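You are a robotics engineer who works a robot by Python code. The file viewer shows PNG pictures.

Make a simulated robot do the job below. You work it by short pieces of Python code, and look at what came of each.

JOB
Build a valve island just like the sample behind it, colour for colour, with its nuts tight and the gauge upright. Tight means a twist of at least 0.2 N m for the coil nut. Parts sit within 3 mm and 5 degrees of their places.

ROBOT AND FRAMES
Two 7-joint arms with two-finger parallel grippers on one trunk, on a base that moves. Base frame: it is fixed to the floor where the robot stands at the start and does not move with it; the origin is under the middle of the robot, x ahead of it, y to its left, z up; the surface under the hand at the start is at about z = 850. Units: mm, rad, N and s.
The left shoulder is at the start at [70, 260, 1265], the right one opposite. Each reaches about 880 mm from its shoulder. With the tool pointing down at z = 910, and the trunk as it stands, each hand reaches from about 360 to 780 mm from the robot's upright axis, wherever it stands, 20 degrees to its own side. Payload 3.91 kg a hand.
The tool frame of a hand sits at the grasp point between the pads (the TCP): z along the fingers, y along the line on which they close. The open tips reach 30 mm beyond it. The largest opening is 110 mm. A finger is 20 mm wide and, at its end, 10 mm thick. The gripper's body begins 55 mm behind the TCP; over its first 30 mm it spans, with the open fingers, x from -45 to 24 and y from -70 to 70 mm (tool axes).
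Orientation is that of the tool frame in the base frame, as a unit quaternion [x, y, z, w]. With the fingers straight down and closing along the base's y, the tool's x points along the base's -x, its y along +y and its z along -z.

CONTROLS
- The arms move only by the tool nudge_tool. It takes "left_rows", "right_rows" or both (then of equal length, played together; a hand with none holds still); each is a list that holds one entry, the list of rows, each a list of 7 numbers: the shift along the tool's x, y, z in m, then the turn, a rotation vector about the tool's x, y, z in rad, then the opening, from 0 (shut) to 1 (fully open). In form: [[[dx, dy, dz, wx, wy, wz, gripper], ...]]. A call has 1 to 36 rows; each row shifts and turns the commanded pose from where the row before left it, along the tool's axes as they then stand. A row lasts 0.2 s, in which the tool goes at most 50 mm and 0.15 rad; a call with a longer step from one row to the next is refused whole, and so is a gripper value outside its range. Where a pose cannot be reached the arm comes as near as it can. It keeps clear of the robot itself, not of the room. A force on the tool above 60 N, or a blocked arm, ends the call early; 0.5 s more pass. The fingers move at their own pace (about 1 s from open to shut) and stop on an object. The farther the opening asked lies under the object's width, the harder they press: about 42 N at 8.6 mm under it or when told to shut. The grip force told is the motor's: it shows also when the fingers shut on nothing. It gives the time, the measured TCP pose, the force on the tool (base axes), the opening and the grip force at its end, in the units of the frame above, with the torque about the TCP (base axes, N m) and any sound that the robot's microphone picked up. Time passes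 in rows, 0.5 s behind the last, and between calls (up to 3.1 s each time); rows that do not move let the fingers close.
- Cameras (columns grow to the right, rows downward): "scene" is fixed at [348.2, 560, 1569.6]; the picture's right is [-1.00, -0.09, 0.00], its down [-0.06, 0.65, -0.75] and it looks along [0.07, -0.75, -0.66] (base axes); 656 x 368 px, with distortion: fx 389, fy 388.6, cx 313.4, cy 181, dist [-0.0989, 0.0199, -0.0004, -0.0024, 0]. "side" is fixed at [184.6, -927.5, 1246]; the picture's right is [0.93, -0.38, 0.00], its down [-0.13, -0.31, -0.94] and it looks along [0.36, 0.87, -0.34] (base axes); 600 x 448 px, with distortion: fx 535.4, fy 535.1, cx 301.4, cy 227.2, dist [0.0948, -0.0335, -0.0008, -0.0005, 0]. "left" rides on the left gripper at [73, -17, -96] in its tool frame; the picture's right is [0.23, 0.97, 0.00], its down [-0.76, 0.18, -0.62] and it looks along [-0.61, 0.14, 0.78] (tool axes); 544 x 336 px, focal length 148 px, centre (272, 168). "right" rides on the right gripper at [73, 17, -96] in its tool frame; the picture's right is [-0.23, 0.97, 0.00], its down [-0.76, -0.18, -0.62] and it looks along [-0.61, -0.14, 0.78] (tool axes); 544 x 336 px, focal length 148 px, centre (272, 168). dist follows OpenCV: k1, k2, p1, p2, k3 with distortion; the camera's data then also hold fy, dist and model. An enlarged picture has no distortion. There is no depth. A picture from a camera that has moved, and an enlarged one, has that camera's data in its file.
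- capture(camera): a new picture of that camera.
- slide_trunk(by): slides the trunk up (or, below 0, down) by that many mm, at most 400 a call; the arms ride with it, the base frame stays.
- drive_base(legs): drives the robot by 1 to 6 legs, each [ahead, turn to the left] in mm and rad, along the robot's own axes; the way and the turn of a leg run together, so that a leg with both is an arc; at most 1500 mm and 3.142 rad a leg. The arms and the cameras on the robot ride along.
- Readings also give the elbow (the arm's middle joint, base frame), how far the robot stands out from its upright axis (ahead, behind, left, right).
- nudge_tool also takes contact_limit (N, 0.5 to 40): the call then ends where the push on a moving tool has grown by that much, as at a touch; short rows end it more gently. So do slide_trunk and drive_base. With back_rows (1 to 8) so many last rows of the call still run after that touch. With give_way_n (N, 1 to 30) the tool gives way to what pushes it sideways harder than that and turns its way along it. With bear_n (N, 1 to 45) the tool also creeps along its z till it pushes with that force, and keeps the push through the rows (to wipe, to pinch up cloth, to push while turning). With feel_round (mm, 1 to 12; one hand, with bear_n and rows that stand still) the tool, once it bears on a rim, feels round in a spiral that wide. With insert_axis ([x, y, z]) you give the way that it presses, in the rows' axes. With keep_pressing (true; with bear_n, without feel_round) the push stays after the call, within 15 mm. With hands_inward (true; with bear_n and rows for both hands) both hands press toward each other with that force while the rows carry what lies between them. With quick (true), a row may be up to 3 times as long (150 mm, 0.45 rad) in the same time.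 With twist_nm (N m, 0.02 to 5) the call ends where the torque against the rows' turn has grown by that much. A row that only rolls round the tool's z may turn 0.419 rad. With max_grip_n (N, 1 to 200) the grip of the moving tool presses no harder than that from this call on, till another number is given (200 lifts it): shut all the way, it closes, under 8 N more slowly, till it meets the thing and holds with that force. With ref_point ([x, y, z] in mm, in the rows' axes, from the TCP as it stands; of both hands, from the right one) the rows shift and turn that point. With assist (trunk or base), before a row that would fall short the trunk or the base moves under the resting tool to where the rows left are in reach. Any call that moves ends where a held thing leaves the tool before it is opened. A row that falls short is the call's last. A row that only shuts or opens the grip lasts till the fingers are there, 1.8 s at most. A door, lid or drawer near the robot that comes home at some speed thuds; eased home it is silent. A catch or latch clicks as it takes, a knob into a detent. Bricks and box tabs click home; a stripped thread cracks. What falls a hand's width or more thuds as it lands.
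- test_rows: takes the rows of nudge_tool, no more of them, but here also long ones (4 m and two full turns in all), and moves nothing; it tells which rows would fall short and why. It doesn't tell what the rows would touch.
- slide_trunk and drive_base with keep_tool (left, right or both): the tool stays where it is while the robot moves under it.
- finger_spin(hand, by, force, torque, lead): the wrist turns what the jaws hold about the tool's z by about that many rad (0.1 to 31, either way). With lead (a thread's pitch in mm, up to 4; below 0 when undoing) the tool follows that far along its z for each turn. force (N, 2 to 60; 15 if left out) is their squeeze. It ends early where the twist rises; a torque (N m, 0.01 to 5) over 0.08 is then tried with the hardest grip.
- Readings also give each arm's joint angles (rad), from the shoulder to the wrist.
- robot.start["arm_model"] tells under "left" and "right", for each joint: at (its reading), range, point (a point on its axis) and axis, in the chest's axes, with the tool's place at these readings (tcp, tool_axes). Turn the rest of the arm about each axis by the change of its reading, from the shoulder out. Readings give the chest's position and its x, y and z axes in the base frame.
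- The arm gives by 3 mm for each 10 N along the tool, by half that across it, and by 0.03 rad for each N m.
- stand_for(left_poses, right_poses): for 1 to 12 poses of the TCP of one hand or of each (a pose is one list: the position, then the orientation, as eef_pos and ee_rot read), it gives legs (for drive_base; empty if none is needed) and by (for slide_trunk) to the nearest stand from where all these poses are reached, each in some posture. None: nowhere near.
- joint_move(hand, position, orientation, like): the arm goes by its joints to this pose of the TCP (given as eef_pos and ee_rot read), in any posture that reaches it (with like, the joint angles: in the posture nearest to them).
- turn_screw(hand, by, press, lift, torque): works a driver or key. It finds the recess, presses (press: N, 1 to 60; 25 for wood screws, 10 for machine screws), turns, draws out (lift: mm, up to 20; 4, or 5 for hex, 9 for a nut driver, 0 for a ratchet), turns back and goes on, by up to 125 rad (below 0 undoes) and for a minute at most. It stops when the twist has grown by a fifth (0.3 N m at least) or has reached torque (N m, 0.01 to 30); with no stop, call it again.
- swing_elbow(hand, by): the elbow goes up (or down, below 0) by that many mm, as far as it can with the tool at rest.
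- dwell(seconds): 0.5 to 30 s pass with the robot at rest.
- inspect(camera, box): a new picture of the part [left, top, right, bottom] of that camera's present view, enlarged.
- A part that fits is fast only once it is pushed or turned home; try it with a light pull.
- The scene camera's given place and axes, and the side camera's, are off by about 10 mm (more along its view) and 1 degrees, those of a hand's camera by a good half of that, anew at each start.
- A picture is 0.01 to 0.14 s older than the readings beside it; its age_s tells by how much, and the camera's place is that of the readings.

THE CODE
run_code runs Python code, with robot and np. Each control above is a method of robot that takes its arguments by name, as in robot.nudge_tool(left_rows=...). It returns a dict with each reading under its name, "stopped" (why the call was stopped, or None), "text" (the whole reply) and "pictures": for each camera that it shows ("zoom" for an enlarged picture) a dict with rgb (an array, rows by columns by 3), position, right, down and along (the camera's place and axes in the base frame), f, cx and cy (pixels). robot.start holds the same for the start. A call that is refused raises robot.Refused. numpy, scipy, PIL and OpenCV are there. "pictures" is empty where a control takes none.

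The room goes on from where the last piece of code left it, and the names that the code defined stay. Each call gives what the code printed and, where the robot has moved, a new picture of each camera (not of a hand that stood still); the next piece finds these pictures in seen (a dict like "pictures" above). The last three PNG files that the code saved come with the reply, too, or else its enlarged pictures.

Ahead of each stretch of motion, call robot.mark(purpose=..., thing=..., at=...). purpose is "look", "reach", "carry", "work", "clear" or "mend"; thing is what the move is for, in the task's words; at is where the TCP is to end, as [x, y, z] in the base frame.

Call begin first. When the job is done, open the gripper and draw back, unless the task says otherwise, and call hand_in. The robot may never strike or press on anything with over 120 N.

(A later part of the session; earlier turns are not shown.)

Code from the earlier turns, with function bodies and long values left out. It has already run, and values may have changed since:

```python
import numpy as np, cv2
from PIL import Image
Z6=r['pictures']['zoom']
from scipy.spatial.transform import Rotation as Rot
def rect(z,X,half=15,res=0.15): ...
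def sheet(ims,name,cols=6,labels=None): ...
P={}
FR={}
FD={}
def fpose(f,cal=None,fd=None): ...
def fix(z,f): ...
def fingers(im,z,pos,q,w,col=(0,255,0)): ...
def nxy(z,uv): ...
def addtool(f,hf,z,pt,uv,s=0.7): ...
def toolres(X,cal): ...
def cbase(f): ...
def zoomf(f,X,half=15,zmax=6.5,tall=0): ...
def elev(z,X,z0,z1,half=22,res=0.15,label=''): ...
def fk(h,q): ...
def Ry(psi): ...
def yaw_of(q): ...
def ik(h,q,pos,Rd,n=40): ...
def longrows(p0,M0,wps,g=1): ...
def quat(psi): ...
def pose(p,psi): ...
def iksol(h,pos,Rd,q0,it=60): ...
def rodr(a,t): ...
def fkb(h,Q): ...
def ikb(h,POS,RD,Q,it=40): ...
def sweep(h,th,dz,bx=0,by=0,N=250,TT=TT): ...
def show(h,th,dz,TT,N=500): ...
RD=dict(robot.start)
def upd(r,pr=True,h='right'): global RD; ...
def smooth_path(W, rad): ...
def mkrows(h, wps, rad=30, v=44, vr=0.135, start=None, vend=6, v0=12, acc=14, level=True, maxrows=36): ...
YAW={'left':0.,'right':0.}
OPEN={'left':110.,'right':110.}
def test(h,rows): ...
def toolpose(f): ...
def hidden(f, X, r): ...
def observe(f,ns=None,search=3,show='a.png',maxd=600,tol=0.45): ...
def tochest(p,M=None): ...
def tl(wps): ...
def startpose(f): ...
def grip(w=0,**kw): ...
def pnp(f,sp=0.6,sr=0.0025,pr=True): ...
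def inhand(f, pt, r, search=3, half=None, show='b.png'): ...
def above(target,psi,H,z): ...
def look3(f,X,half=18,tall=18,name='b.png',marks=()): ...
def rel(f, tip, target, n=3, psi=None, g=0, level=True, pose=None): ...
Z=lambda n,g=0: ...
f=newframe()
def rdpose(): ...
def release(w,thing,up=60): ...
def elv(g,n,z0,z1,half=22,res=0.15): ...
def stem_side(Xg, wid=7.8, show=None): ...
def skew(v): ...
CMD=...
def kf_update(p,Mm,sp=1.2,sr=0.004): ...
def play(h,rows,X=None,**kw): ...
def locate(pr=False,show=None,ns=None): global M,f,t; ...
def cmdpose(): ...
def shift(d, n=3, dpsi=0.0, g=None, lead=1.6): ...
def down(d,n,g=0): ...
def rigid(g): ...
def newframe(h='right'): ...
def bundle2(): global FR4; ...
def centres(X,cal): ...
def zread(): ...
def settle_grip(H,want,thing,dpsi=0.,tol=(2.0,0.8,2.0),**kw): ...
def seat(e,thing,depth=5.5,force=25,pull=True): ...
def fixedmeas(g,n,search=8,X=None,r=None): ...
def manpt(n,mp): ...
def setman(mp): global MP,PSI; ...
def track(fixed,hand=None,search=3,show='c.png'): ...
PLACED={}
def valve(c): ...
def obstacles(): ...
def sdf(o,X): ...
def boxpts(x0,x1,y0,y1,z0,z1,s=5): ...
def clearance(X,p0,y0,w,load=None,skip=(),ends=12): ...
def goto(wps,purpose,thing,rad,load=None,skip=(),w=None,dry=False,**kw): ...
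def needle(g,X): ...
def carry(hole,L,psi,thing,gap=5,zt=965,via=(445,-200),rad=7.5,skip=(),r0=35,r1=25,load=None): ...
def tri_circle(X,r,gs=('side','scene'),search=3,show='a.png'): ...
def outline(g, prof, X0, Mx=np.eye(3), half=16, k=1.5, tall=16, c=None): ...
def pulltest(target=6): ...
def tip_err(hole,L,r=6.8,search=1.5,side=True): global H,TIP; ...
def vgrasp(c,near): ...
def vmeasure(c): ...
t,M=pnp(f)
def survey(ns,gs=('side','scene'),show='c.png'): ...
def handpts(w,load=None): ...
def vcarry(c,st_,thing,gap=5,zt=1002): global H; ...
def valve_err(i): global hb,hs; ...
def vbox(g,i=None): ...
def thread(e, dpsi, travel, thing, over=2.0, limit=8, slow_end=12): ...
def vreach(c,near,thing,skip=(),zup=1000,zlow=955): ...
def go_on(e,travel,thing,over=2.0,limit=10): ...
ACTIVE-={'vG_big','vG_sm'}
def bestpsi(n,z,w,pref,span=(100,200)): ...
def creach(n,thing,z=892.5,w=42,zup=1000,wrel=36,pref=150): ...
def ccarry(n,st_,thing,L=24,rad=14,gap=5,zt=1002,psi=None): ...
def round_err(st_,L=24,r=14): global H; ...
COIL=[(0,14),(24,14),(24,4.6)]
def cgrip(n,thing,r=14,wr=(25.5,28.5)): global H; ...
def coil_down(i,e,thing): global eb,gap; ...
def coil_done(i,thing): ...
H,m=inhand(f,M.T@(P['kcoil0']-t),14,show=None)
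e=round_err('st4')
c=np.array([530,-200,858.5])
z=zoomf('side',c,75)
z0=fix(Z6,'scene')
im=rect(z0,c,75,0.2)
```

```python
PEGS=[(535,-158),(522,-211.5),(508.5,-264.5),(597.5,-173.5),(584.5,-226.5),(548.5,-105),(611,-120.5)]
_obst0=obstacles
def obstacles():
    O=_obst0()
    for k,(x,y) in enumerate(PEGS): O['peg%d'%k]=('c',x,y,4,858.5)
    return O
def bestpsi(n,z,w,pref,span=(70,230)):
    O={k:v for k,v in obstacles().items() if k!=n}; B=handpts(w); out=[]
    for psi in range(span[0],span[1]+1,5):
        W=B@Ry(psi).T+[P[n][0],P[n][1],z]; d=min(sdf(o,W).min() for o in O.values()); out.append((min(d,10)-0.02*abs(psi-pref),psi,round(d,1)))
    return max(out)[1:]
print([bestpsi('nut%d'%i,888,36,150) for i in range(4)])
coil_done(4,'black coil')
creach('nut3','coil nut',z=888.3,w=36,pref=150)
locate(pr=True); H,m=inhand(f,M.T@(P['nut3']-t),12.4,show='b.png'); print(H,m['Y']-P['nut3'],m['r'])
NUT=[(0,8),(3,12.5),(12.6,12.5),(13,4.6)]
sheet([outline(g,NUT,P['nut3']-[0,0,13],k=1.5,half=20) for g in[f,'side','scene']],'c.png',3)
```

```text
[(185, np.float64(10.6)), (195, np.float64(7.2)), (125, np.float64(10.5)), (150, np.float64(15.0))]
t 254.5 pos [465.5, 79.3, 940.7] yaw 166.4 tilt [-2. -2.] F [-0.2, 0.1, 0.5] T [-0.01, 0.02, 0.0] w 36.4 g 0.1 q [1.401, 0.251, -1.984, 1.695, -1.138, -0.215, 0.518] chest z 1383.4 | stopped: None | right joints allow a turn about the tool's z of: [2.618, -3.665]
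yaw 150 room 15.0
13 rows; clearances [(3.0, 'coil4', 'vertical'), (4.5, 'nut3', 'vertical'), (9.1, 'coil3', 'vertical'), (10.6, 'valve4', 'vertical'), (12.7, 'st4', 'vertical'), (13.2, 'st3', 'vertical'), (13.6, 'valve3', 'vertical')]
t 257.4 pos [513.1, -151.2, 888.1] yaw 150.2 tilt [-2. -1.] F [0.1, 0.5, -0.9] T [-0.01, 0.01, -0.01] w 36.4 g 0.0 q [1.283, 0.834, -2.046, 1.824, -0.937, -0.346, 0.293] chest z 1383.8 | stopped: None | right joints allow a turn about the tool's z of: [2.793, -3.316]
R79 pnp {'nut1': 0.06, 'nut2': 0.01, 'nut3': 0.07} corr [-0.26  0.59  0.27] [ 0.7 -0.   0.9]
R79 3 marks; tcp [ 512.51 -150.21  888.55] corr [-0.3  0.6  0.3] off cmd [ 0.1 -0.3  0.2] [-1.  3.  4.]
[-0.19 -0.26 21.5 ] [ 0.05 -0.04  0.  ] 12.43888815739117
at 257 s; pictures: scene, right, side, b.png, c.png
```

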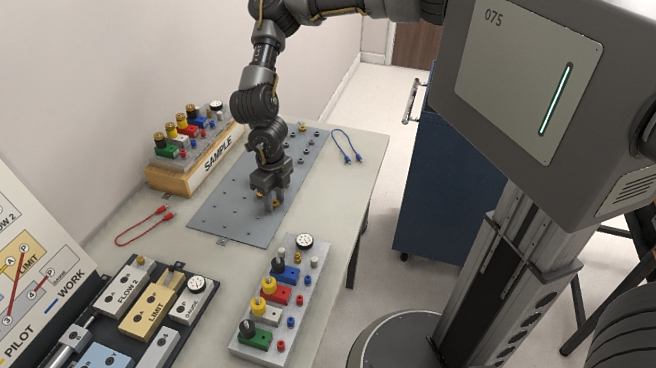

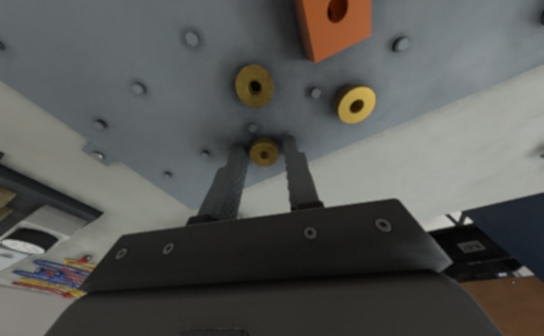

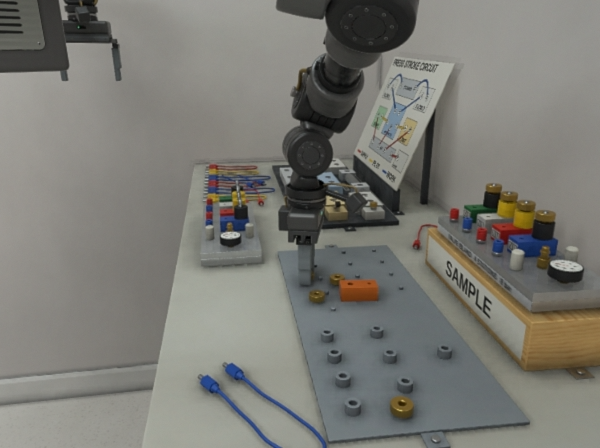

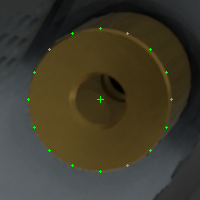

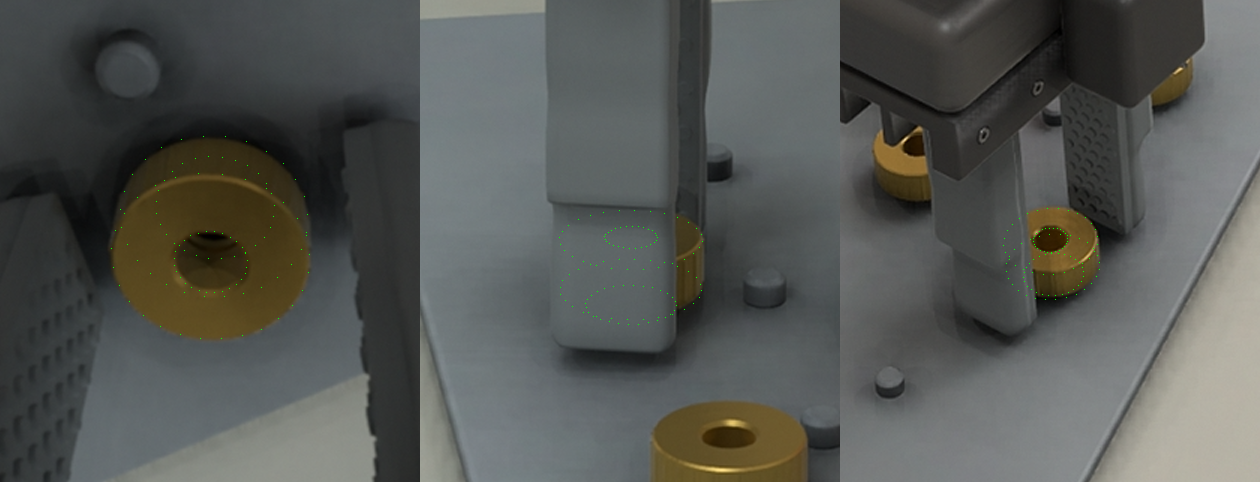

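```python
cgrip('nut3','coil nut',r=12.4,wr=(22,25.5))
ccarry('nut3','st4','coil nut',L=13,rad=12.5,gap=5,zt=998,psi=256.6)
locate(pr=True); e=round_err('st4',13,12.4); sheet([outline(g,NUT,P['st4']+e,k=1.8,half=18,c=P['st4']+e+[0,0,3]) for g in[f,'side','scene']],'b.png',3)
Y,er=tri_circle(t+M@H,12.4,gs=(f,'side','scene'),search=1.5,show='c.png'); print(Y-P['st4'],er,M.T@(Y-t))
```

```text
t 258.2 pos [513.3, -150.9, 888.1] yaw 150.2 tilt [-2. -1.] F [0.4, -0.9, -0.2] T [-0.01, 0.01, -0.01] w 23.2 g 41.3 q [1.283, 0.834, -2.046, 1.822, -0.937, -0.346, 0.293] chest z 1383.8 | stopped: None | right joints allow a turn about the tool's z of: [2.793, -3.316]
R80 2 marks; tcp [ 512.76 -149.91  888.29] corr [-0.2  0.6  0.1] off cmd [ 0.4 -0.  -0. ] [-1.  2.  4.]
[-0.26  0.1  21.23] [ 0.06 -0.03 -0.  ] 12.416699445842951
20 rows; clearances [(4.9, 'st4', 'vertical'), (9.3, 'peg0', 'vertical'), (18.8, 'st4', 'travel'), (20.3, 'coil4', 'vertical')]
t 262.7 pos [464.5, 78.5, 981.6] yaw -103.5 tilt [ 1. -2.] F [0.1, -0.7, -0.5] T [-0.02, 0.0, 0.0] w 23.2 g 41.9 q [1.548, 0.241, -2.046, 1.815, -1.11, -0.136, -0.937] chest z 1377.9 | stopped: None | right joints allow a turn about the tool's z of: [4.014, -2.094]
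R81 pnp {'st3': 0.08, 'tf2': 0.08, 'tf3': 0.09, 'tf4': 0.11} corr [-0.18  1.37 -0.7 ] [-0.2  0.3  0.1]
R81 4 marks; tcp [463.99  79.5  980.99] corr [-0.2  1.4 -0.7] off cmd [-0.2 -0.5  0.9] [-2. -3. -2.]
H [-0.6  -0.02 21.23] 12.13 bore over stud [-0.3  -0.82  5.9 ]
[-0.41 -0.68 19.  ] [0.11, 0.26, 0.17] [-0.5  -0.11 21.14]
at 263 s; pictures: scene, right, side, a.png, b.png, c.png
```

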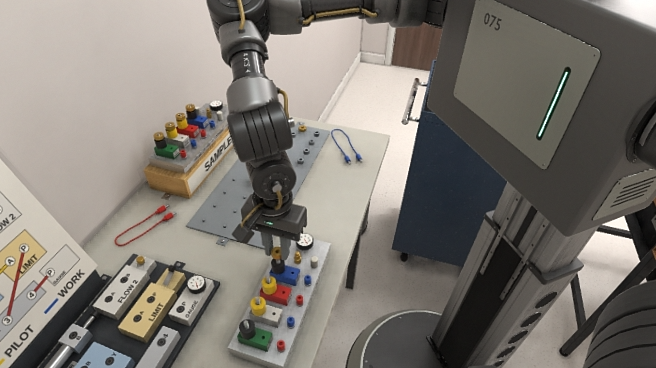

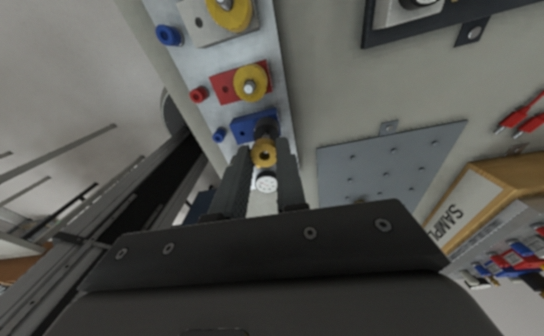

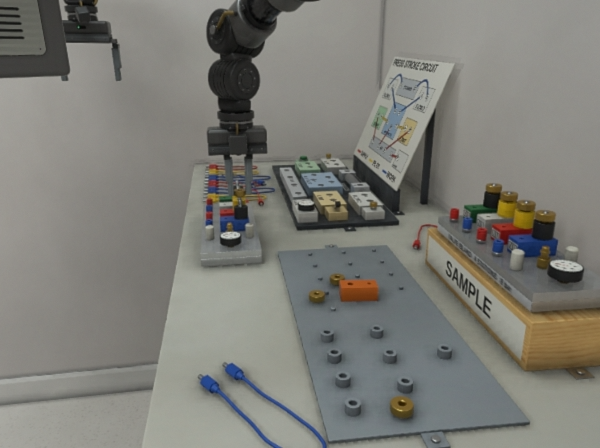

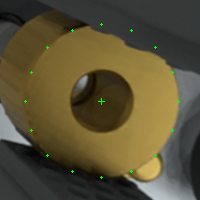

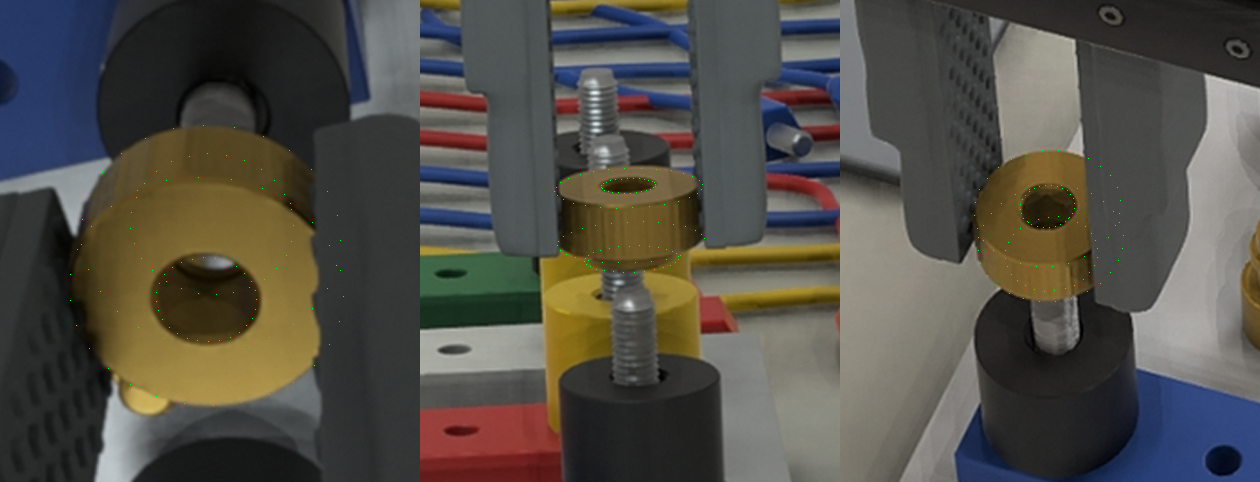

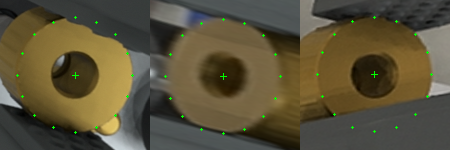

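```python
def nut_top(i):
    global H
    H,m=inhand(f,H,12.4,show=None,search=1.5); Y=t+M@H-P['st%d'%i]; print('nut top over stud top',Y,'H',H); return Y
e=np.array([-0.35,-0.7,5.9]); robot.mark(purpose='carry',thing='coil nut',at=[float(v) for v in t-e-[0,0,2]])
play('right',shift([-e[0],-e[1],-18],10,lead=5),contact_limit=4)
locate(pr=True); Y=nut_top(4)
sheet([outline(g,NUT,P['st4']+Y-[0,0,13],k=1.8,half=18,c=P['st4']+[0,0,3]) for g in[f,'side','scene']],'b.png',3)
```

```text
t 265.5 pos [463.7, 79.1, 962.2] yaw -103.5 tilt [ 1. -2.] F [-0.2, -0.6, -0.5] T [-0.05, 0.06, 0.01] w 23.1 g 42.0 q [1.513, 0.234, -2.059, 1.777, -1.091, -0.154, -0.965] chest z 1377.9 | stopped: stopped in row 10 (right hand): the force on the tool changed by as much as was asked; the commanded pose now lies on the row's line, as far along as the tool got | right joints allow a turn about the tool's z of: [4.014, -2.094] stopped in row 10 (right hand): the force on the tool changed by as much as was asked; the commanded pose now lies on the row's line, as far along as the tool got
R82 pnp {'st3': 0.07, 'tf2': 0.08, 'tf3': 0.09, 'tf4': 0.02} corr [0.13 0.82 0.28] [ 0.2  0.9 -0.4]
R82 4 marks; tcp [464.14  80.37 962.91] corr [0.1 0.8 0.3] off cmd [-0.4 -0.3  1.2] [-1. -0. -1.]
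nut top over stud top [-0.26 -0.01  0.83] H [-0.69 -0.   21.23]
at 266 s; pictures: scene, right, side, b.png
```

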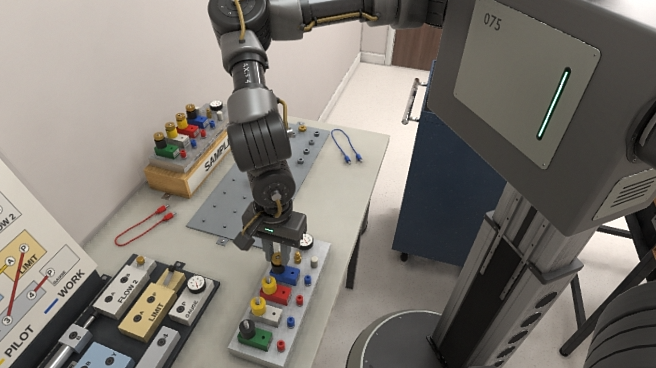

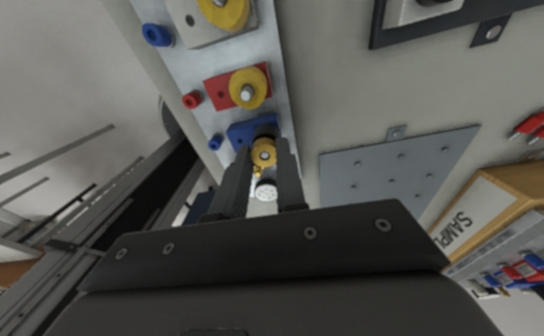

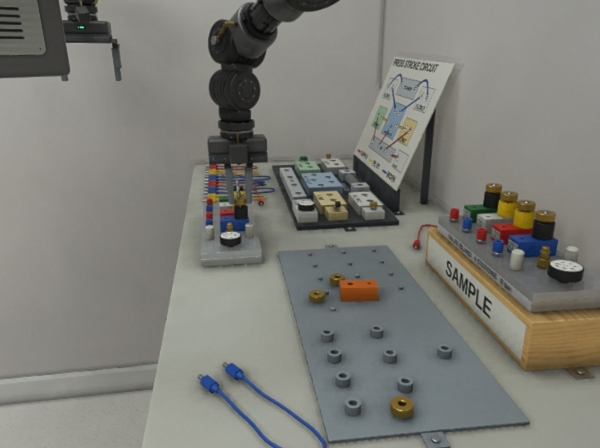

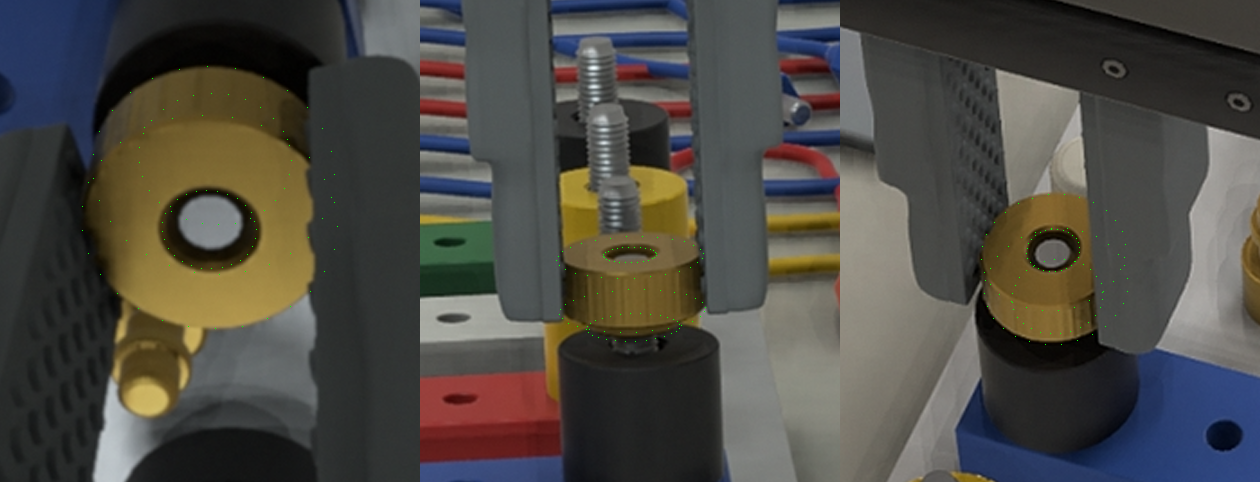

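```python
robot.mark(purpose='work',thing='coil nut',at=[float(v) for v in t-[0,0,3.3]])
r=robot.finger_spin(hand='right',by=24,force=15,torque=0.35,lead=1.25); upd(r); print([ (k,v) for k,v in r.items() if not k.startswith(('left','right','chest','pictures','text'))])
f=newframe(); observe(f,show=None); t,M=pnp(f); print(t)
Y,er=tri_circle(P['st4']+[0,0,-1.5],12.4,gs=(f,'side','scene'),search=2.5,show='c.png'); print(Y-P['st4'],er,M.T@(Y-t))
sheet([outline(g,NUT,Y-[0,0,13],k=1.8,half=18,c=P['st4']+[0,0,-3]) for g in[f,'side','scene']],'b.png',3)
```

```text
t 325.8 pos [463.6, 80.6, 959.8] yaw 46.2 tilt [5. 9.] F [-0.6, 0.2, -0.6] T [-0.04, 0.0, 0.0] w 36.8 g 0.0 q [1.243, 0.314, -1.621, 1.724, -1.457, -0.337, 2.587] chest z 1375.9 | stopped: None | fingers rolled: 19.373 strokes: 7
[('stopped', None), ('time', 325.8), ('trunk travel left (down, up)', [-887.0, 53.0]), ('robot x, y, heading', [4.7, 0.8, 0.42]), ('stands out', [536.0, 284.0, 637.0, 406.0]), ('fingers rolled', 19.373), ('strokes', 7)]
R83 pnp {'tf1': 0.07, 'tf2': 0.13, 'tf3': 0.07, 'tf4': 0.15} corr [-0.15 -0.66 -0.17] [-0.9  0.  -1.2]
[463.84  79.25 959.38]
[-0.05 -0.02 -2.52] [0.19, 0.19, 0.33] [-0.36 -0.02 21.05]
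at 326 s; pictures: scene, right, side, c.png, b.png
```

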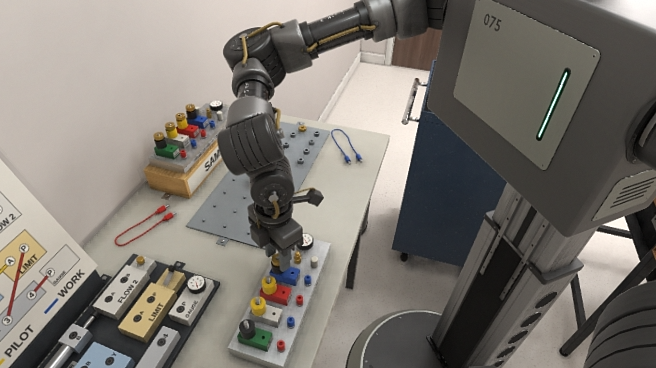

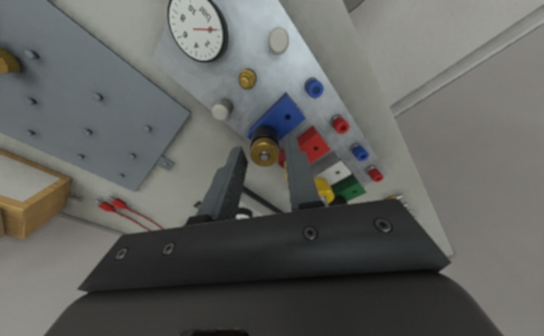

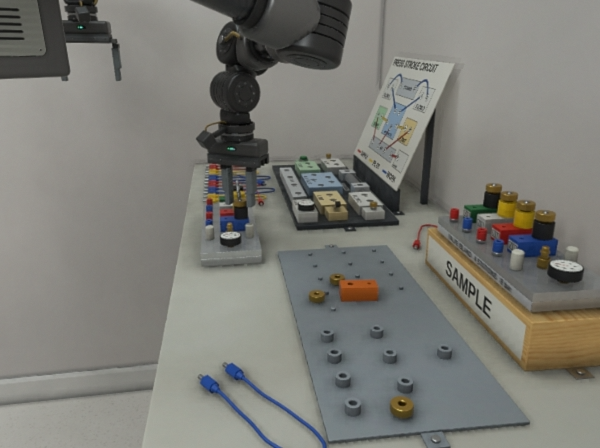

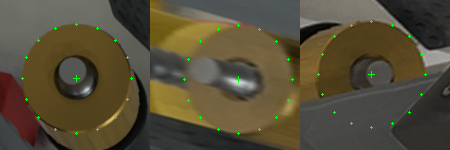

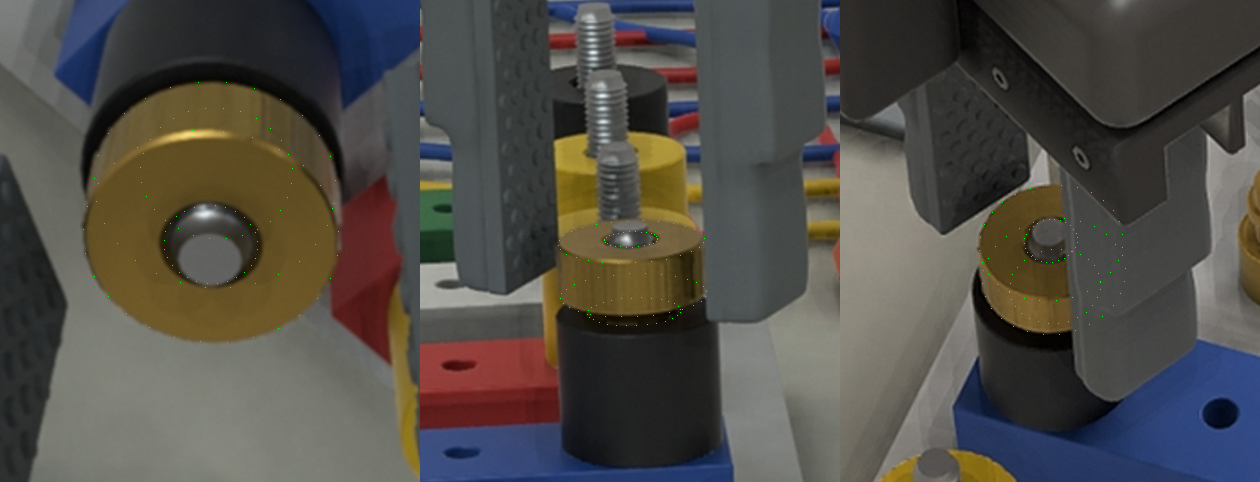

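```python
print(r['text'][-500:])
r=robot.finger_spin(hand='right',by=6,force=25,torque=0.35,lead=1.25); upd(r); print(r['text'][-300:])
f=newframe(); observe(f,show=None); t,M=pnp(f); print(t)
Y,er=tri_circle(P['st4']+[0,0,-2.5],12.4,gs=(f,'side','scene'),search=1.5,show='c.png'); print(Y-P['st4'],er,M.T@(Y-t))
```

```text
force: [-0.13, 0.32, -0.07]
right_torque: [-0.04, 0.0, 0.0]
right_gripper_width: 36.8
right_grip_force: 0.0
right_joint angles: [1.243, 0.314, -1.621, 1.724, -1.457, -0.337, 2.587]
right_elbow: [523.2, -144.4, 1259.2]
trunk travel left (down, up): [-887.0, 53.0]
robot x, y, heading: [4.7, 0.8, 0.42]
stands out: [536.0, 284.0, 637.0, 406.0]
chest position: [0.4, 0.2, 1375.9]
chest axes: [[0.9125, 0.409, -0.0002], [-0.409, 0.9125, -0.0001], [0.0001, 0.0002, 1.0]]
fingers rolled: 19.373
strokes: 7
t 353.7 pos [464.5, 79.1, 957.5] yaw 62.5 tilt [-1.  6.] F [-0.5, -0.4, -0.1] T [-0.01, 0.01, 0.01] w 38.0 g 0.2 q [1.236, 0.316, -1.614, 1.717, -1.463, -0.339, 2.293] chest z 1376.3 | stopped: None | fingers rolled: 6.004 strokes: 3
9, -147.9, 1253.8]
trunk travel left (down, up): [-886.0, 54.0]
robot x, y, heading: [4.7, 0.8, 0.42]
stands out: [538.0, 284.0, 638.0, 407.0]
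chest position: [-0.1, 0.4, 1376.3]
chest axes: [[0.9125, 0.409, -0.0002], [-0.409, 0.9125, -0.0002], [0.0001, 0.0002, 1.0]]
fingers rolled: 6.004
strokes: 3
R84 pnp {'tf2': 0.11, 'tf3': 0.06, 'tf4': 0.19} corr [-0.68 -0.27  0.72] [ 1.3  1.  -2. ]
[464.09  78.48 958.15]
[-0.12 -0.03 -2.6 ] [0.29, 0.11, 0.3] [-0.93  0.44 19.9 ]
at 354 s; pictures: scene, right, side, c.png
```

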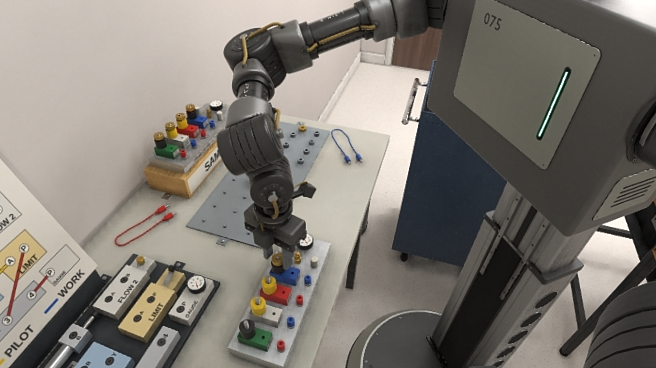

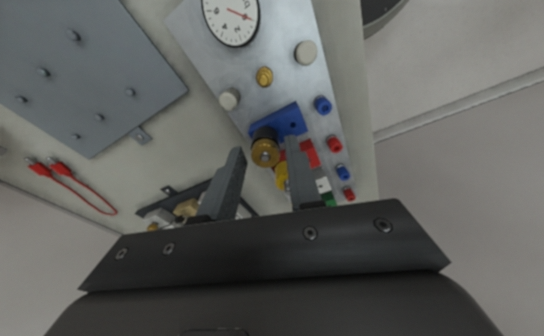

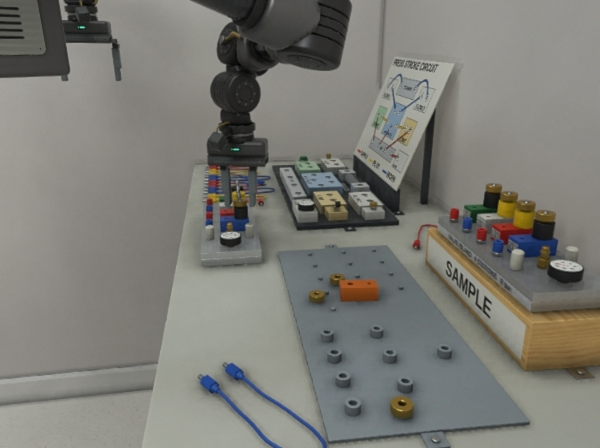

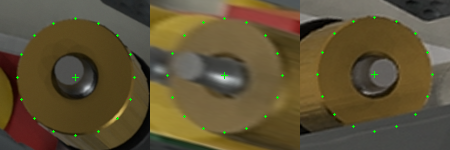

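```python
def cmd_reset():
    CMD['p']=t.copy(); CMD['R']=M.copy(); CMD['C']=np.diag([1.0]*3+[0.004**2]*3); CMD['fresh']=False
    q7=RD['right_joint angles'][6]; y=yaw_of(Rot.from_matrix(M).as_quat()); guess=166-np.degrees(q7-0.55)
    YAW['right']=y+360*np.round((guess-y)/360); OPEN['right']=RD['right_gripper_width']
cmd_reset(); print(YAW)
robot.mark(purpose='work',thing='coil nut',at=[float(v) for v in t])
grip(0,max_grip_n=200)
def roll(a,n,g=0): return [[0,0,0,0,0,a/n,g/110]]*n
r=play('right',roll(0.12,4)+Z(2),twist_nm=0.4)
```

```text
{'left': np.float64(76.0), 'right': np.float64(62.37985063735769)}
t 354.5 pos [464.3, 79.4, 957.3] yaw 62.4 tilt [-2.  8.] F [-1.4, 0.3, 0.3] T [-0.05, 0.07, 0.03] w 22.9 g 42.4 q [1.234, 0.314, -1.614, 1.717, -1.461, -0.339, 2.292] chest z 1376.3 | stopped: None | right joints allow a turn about the tool's z of: [0.698, -5.585]
t 356.0 pos [464.2, 79.5, 957.3] yaw 57.6 tilt [-0.  4.] F [-0.3, 0.0, -0.2] T [-0.14, -0.1, -0.07] w 22.8 g 41.5 q [1.299, 0.307, -1.721, 1.731, -1.374, -0.297, 2.402] chest z 1376.4 | stopped: stopped in row 4 (right hand): the torque grew by the amount asked; the commanded pose is now the measured one | right joints allow a turn about the tool's z of: [0.524, -5.585] stopped in row 4 (right hand): the torque grew by the amount asked; the commanded pose is now the measured one
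at 356 s; pictures: scene, right, side
```

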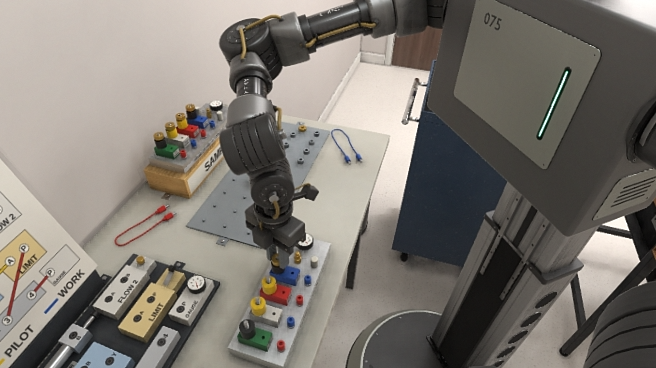

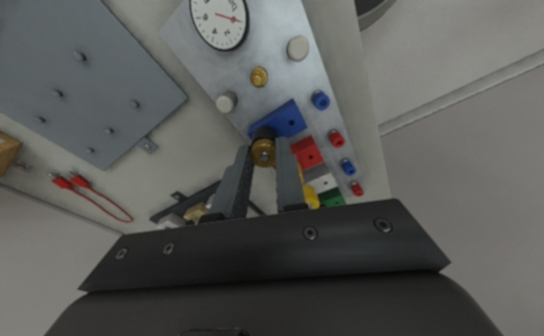

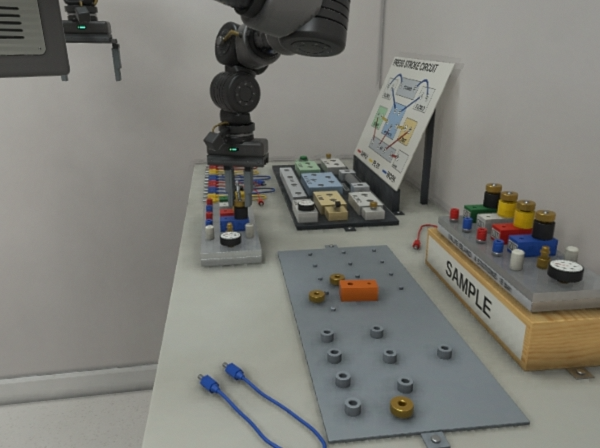

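```python
def relocate():
    global f,t,M
    f=newframe(); observe(f,show=None); t,M=pnp(f); cmd_reset()
def nut_done(i):
    PLACED['nutp%d'%i]=('st%d'%i,('c',12.6,938.6)); ACTIVE.add('st%d'%i); release(35,'coil nut'); relocate()
def nreach(n,psi,z=888.3,w=36,zup=1000):
    p,_=cmdpose(); g=P[n]; y0=YAW['right']
    goto([(p[0],p[1],zup,y0+(psi-y0)*0.1,35),((p[0]+g[0])/2,(p[1]+g[1])/2,zup,(y0+psi)/2,w),(g[0],g[1],935,psi,w),(g[0],g[1],z,psi,w)],'reach','coil nut',[0,20,200,28,0],w=w-1,vr=0.142)
nut_done(4)
nreach('nut1',195)
locate(pr=True); H,m=inhand(f,M.T@(P['nut1']-t),12.4,show='b.png'); print(H,m['Y']-P['nut1'],m['r'])
track({'side':['tf4','tga'],'scene':['tga','st1','st2','st3','tf1']},show='c.png')
```

```text
t 356.5 pos [463.8, 78.9, 958.5] yaw 58.1 tilt [2. 5.] F [0.0, 0.3, -0.2] T [0.01, 0.02, -0.02] w 34.7 g 0.0 q [1.299, 0.305, -1.723, 1.73, -1.374, -0.295, 2.395] chest z 1376.4 | stopped: None | right joints allow a turn about the tool's z of: [0.524, -5.585]
R85 pnp {'st4': 0.01, 'tf2': 0.06, 'tf3': 0.04, 'tf4': 0.11} corr [-0.44 -0.13  0.11] [-0.3  0.5 -1.4]
23 rows; clearances [(4.9, 'nutp4', 'vertical'), (5.0, 'nut1', 'vertical'), (7.4, 'coil4', 'vertical'), (7.7, 'peg2', 'vertical'), (13.5, 'st4', 'vertical'), (15.5, 'peg1', 'vertical'), (17.7, 'vO', 'vertical')]
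t 361.4 pos [495.7, -227.5, 886.6] yaw -164.9 tilt [1. 4.] F [0.1, 0.3, 0.0] T [-0.01, -0.02, 0.01] w 34.7 g 0.0 q [1.311, 1.035, -2.133, 1.915, -0.846, -0.37, -0.632] chest z 1374.4 | stopped: None | right joints allow a turn about the tool's z of: [3.665, -2.443]
R86 pnp {'nut1': 0.17, 'nut2': 0.09, 'tga': 0.03, 'vO_big': 0.11, 'vO_sm': 0.1} corr [0.34 0.42 0.16] [-1.4  0.8  0.8]
R86 5 marks; tcp [ 497.26 -226.95  886.9 ] corr [0.3 0.4 0.2] off cmd [-0.   0.1 -1.4] [ 2. -1.  1.]
[ 0.2   0.15 19.82] [0.23 0.02 0.  ] 12.39724925326633
manifold [1.21 4.83] deg 0.45 [('side', 'tf4', 0.29), ('side', 'tga', 0.13), ('scene', 'tga', 0.14), ('scene', 'st1', 0.05), ('scene', 'st2', 0.12), ('scene', 'st3', 0.19), ('scene', 'tf1', 0.01)] [0. 0. 0.]
at 361 s; pictures: scene, right, side, b.png, c.png
```

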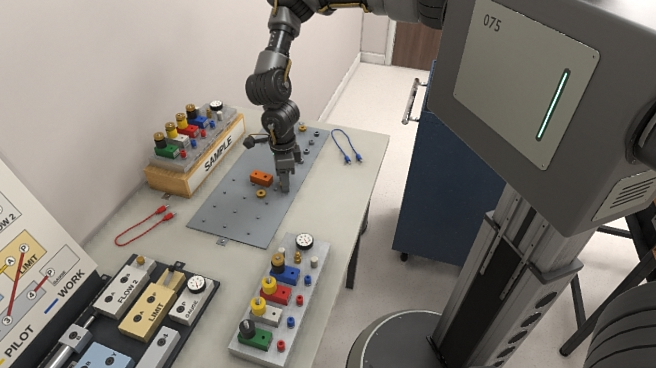

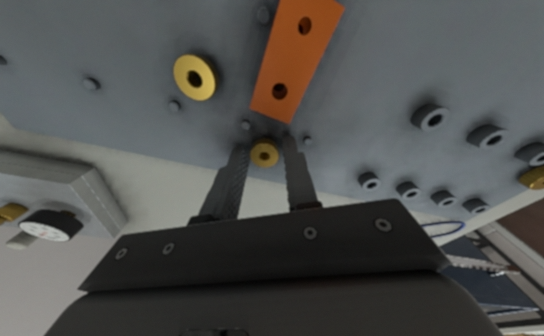

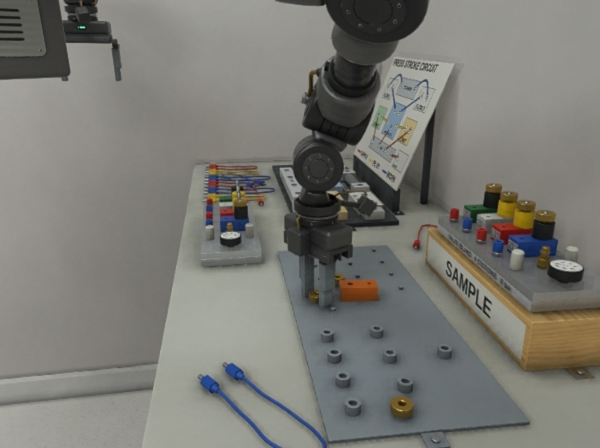

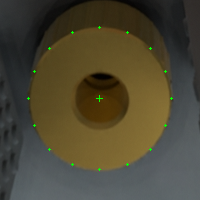

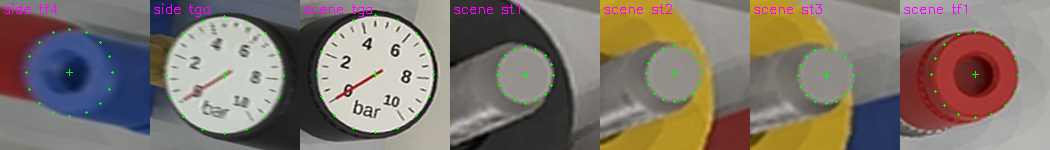

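```python
cgrip('nut1','coil nut',r=12.4,wr=(22,25.5))
ccarry('nut1','st3','coil nut',L=13,rad=12.5,gap=5,zt=997,psi=315)
locate(pr=True); e=round_err('st3',13,12.4); sheet([outline(g,NUT,P['st3']+e,k=1.8,half=18,c=P['st3']+e+[0,0,3]) for g in[f,'side','scene']],'b.png',3)
```

```text
t 362.2 pos [495.9, -227.2, 886.4] yaw -164.9 tilt [1. 4.] F [0.4, 0.4, 0.9] T [0.0, 0.01, -0.03] w 22.8 g 42.6 q [1.311, 1.033, -2.133, 1.915, -0.845, -0.37, -0.632] chest z 1374.3 | stopped: None | right joints allow a turn about the tool's z of: [3.665, -2.443]
R87 4 marks; tcp [ 497.41 -226.66  886.41] corr [ 0.3  0.4 -0.1] off cmd [ 0.1  0.2 -1. ] [ 2. -1.  0.]
[ 0.18  0.19 19.33] [0.38 0.3  0.  ] 12.396078625605343
22 rows; clearances [(4.9, 'st3', 'vertical'), (13.0, 'peg1', 'vertical'), (14.0, 'peg2', 'vertical'), (16.7, 'nutp4', 'vertical'), (18.2, 'vO', 'vertical'), (19.7, 'st3', 'travel'), (20.3, 'coil3', 'vertical')]
t 366.9 pos [476.3, 128.1, 979.8] yaw -45.0 tilt [-5.  4.] F [0.2, -0.2, 0.0] T [-0.02, -0.02, 0.0] w 22.8 g 41.8 q [1.555, 0.126, -2.073, 1.627, -1.061, -0.042, -2.011] chest z 1380.8 | stopped: None | right joints allow a turn about the tool's z of: [5.061, -1.222]
R88 pnp {'st1': 0.1, 'st2': 0.03, 'tf2': 0.14, 'tf3': 0.1, 'tf4': 0.09, 'tga': 0.04} corr [-0.29  0.11  0.07] [ 1.9  0.4 -0.1]
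R88 6 marks; tcp [476.12 128.43 978.84] corr [-0.3  0.1  0.1] off cmd [0.2 0.3 0.7] [ 6.  5. -0.]
H [-0.16  0.07 19.33] 12.04 bore over stud [0.18 0.12 5.66]
at 367 s; pictures: scene, right, side, a.png, b.png
```

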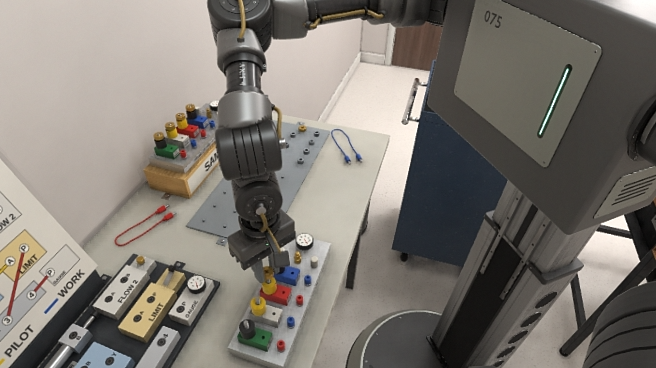

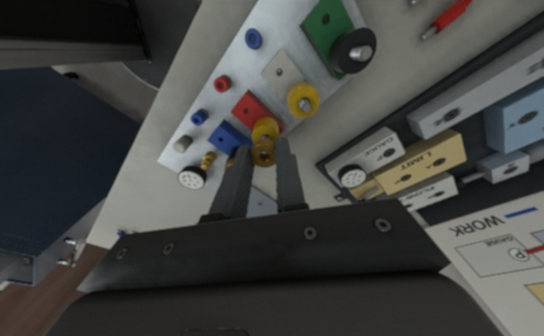

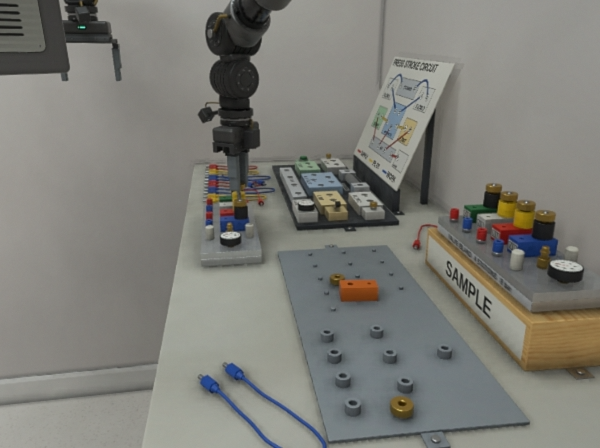

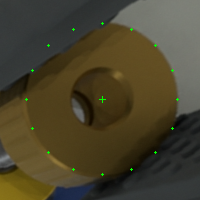

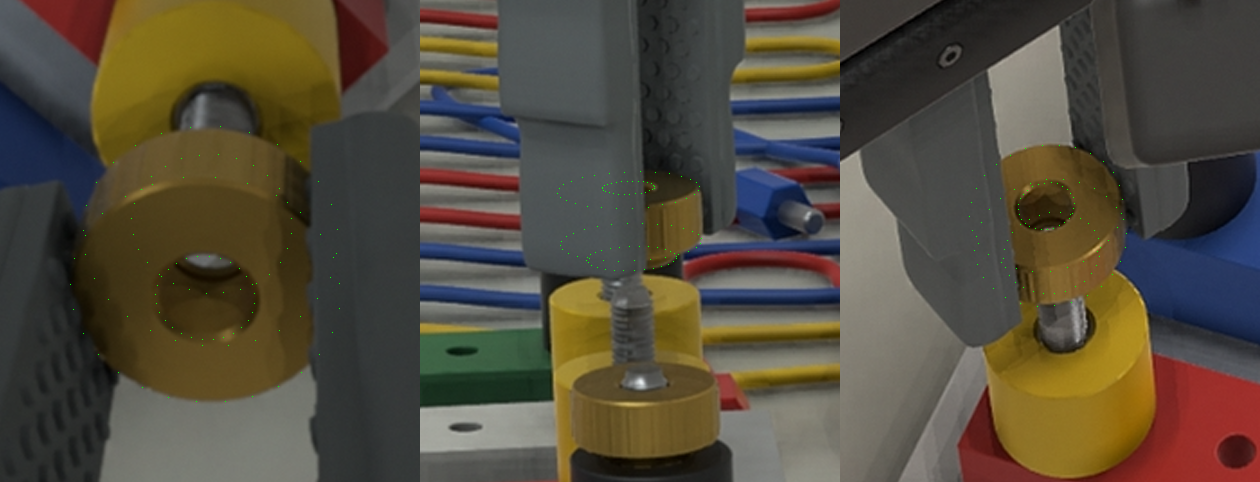

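```python
def nut_down(i,e):
    robot.mark(purpose='carry',thing='coil nut',at=[float(v) for v in t-e-[0,0,12.2]])
    d=e[2]+12.2+1.4; n=int(np.ceil(d/2.4))
    play('right',shift([-e[0]*.85,-e[1]*.85,-d],n,lead=n/1.6),contact_limit=7)
    locate(); return nut_top(i)
def rolls(a,g=0,v=0.4):
    s=np.sign(a); a=abs(a); n=int(np.ceil(a/v))+1
    w=np.r_[0.5,np.ones(n-2),0.5]; w=w*a/w.sum()
    return [[0,0,0,0,0,float(s*x),g/110] for x in w]
Y0=nut_down(3,e); assert 0<Y0[2]<1.8
robot.mark(purpose='work',thing='coil nut',at=[float(v) for v in t-[0,0,3.3]])
a=2.45-RD['right_joint angles'][6]; print(a)
r=play('right',rolls(a),twist_nm=0.2); YAW['right']-=np.degrees(a)
locate(pr=True); Y1=nut_top(3); print('sank',Y0[2]-Y1[2],'per turn',(Y0[2]-Y1[2])/a*2*np.pi)
```

```text
t 369.3 pos [475.5, 128.4, 961.6] yaw -44.9 tilt [-2.  5.] F [0.8, 0.1, 0.8] T [-0.03, 0.02, -0.01] w 22.8 g 41.5 q [1.522, 0.117, -2.089, 1.593, -1.042, -0.059, -2.032] chest z 1380.8 | stopped: stopped in row 9 (right hand): the force on the tool changed by as much as was asked; the commanded pose now lies on the row's line, as far along as the tool got | right joints allow a turn about the tool's z of: [5.061, -1.222] stopped in row 9 (right hand): the force on the tool changed by as much as was asked; the commanded pose now lies on the row's line, as far along as the tool got
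R89 6 marks; tcp [475.64 128.29 961.68] corr [-0.4 -0.1  0.6] off cmd [-0.2  0.2  0.3] [ 4.  2. -1.]
nut top over stud top [-0.23  0.01  1.49] H [-0.06  0.13 19.33]
4.482
t 372.4 pos [477.2, 127.5, 960.6] yaw 58.2 tilt [-1.  2.] F [-2.2, 2.3, -2.8] T [-0.01, -0.02, 0.03] w 22.8 g 42.3 q [1.395, 0.164, -1.869, 1.55, -1.237, -0.166, 2.361] chest z 1382.4 | stopped: None | right joints allow a turn about the tool's z of: [0.698, -5.585]
R90 pnp {'st4': 0.09, 'tf1': 0.1, 'tf2': 0.12, 'tf3': 0.07, 'tf4': 0.38} corr [-1.3   0.79  0.46] [-0.8  2.1 -1. ]
R90 5 marks; tcp [475.89 128.05 960.82] corr [-1.3  0.8  0.5] off cmd [ 0.  -0.1 -0.8] [-2.  1. -2.]
nut top over stud top [-0.14 -0.22  0.63] H [-0.11  0.13 19.33]
sank 0.8569625236215188 per turn 1.2013508115176854
at 372 s; pictures: scene, right, side, 1413_zoom.png, 1414_zoom.png, 1415_zoom.png
```

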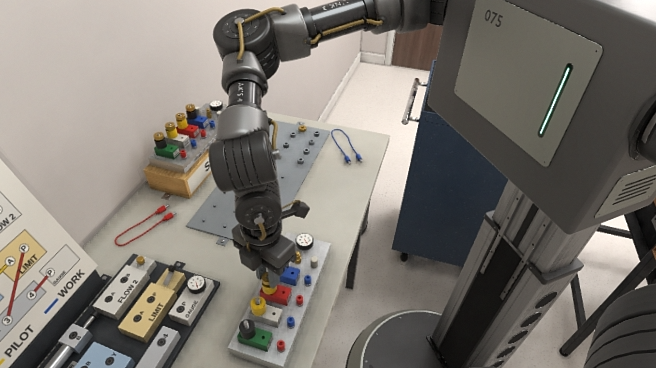

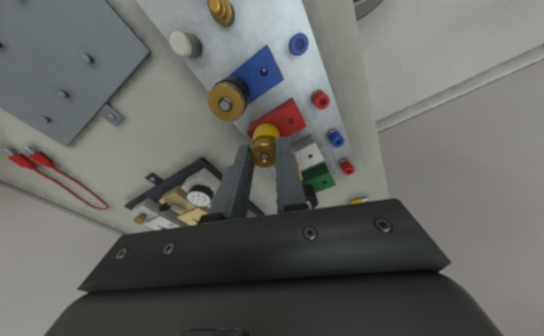

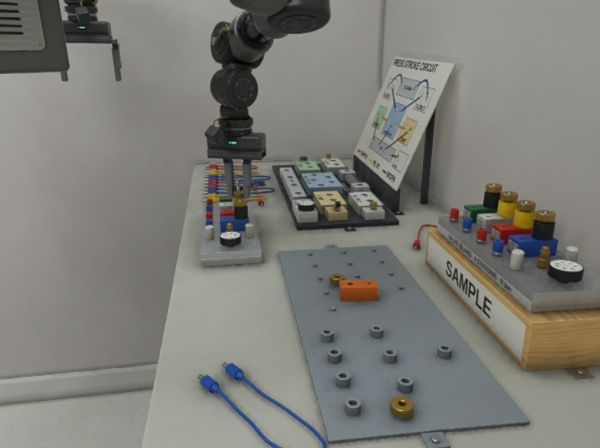

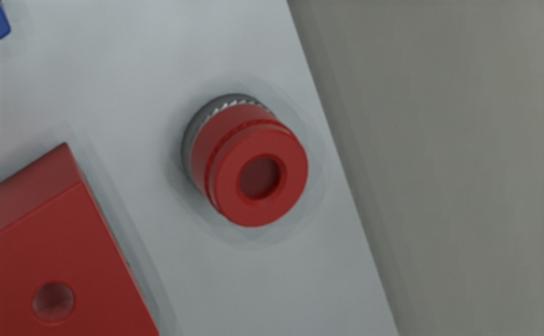

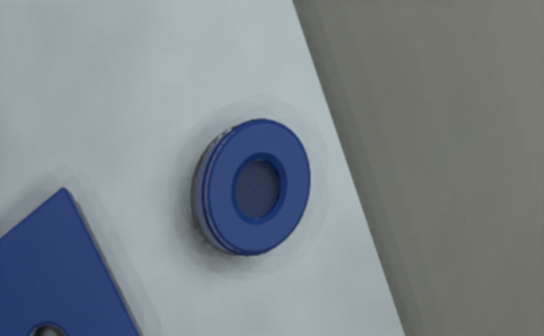

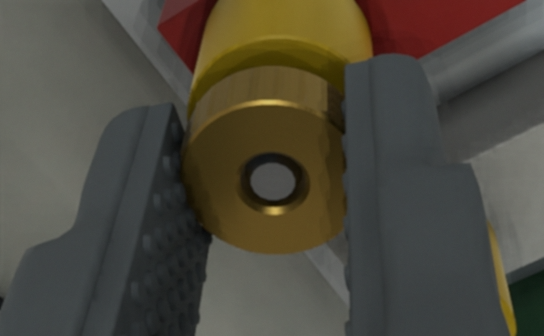

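```python
def nut_left(i):
    # height of the nut's top over the stud's top, from the two circles in the hand picture
    S=P['st%d'%i]; m1=fixedmeas(f,None,1.5,X=S,r=3.0)
    m2=fixedmeas(f,None,3,X=S+[0,0,-1],r=12.3)
    p,Rm=fpose(f); d=Rm@np.r_[m2['xy'],1]; hd=d[:2]; s=((m1['Y'][:2]-p[:2])@hd)/(hd@hd); zt=p[2]+s*d[2]-S[2]
    sheet([m1['im'],m2['im']],'a.png'); print('nut top over stud top %.2f'%zt,'left %.1f rad'%((zt+2.5)/1.25*2*np.pi),'stud off',m1['Y']-S); return (zt+2.5)/1.25*2*np.pi
def regrip_turn(back,turn,drop,tw=0.2,w=33):
    rows=[[0,0,0,0,0,0,w/110]]+rolls(-back,w)+[[0,0,drop/1000,0,0,0,w/110],[0,0,0,0,0,0,0]]+turn
    y0=YAW['right']; r=play('right',rows,twist_nm=tw)
    y=yaw_of(r['right_ee_rot']); guess=166-np.degrees(r['right_joint angles'][6]-0.55); YAW['right']=y+360*np.round((guess-y)/360)
    return r
nut_left(3)
for k in range(2):
    r=regrip_turn(4.6,rolls(4.6),0.92)
    locate(); left=nut_left(3)
    if r['stopped']: break
```

```text
nut top over stud top 0.56 left 15.4 rad stud off [-0.1  -0.15  0.  ]
t 380.1 pos [475.7, 128.2, 960.3] yaw 58.2 tilt [3. 4.] F [-1.2, 0.3, -2.4] T [0.04, -0.02, 0.0] w 23.7 g 41.5 q [1.398, 0.166, -1.873, 1.557, -1.236, -0.168, 2.365] chest z 1379.2 | stopped: None | right joints allow a turn about the tool's z of: [0.698, -5.585]
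R91 5 marks; tcp [475.71 127.91 960.14] corr [-0.6  0.1  0.2] off cmd [-0.1 -0.2 -0.5] [-0. -2. -1.]
nut top over stud top -0.33 left 10.9 rad stud off [-0.07 -0.07  0.  ]
t 387.2 pos [475.8, 129.3, 960.6] yaw 58.2 tilt [1. 3.] F [-1.1, 1.9, 1.2] T [-0.02, -0.03, 0.02] w 23.7 g 42.2 q [1.405, 0.166, -1.878, 1.56, -1.232, -0.162, 2.368] chest z 1377.9 | stopped: None | right joints allow a turn about the tool's z of: [0.698, -5.585]
R92 5 marks; tcp [475.92 128.3  960.59] corr [ 0.2 -1.2  0.6] off cmd [0.1 0.2 0.8] [-1. -1. -1.]
nut top over stud top -1.31 left 6.0 rad stud off [-0.17 -0.09  0.  ]
at 387 s; pictures: scene, side, a.png
```

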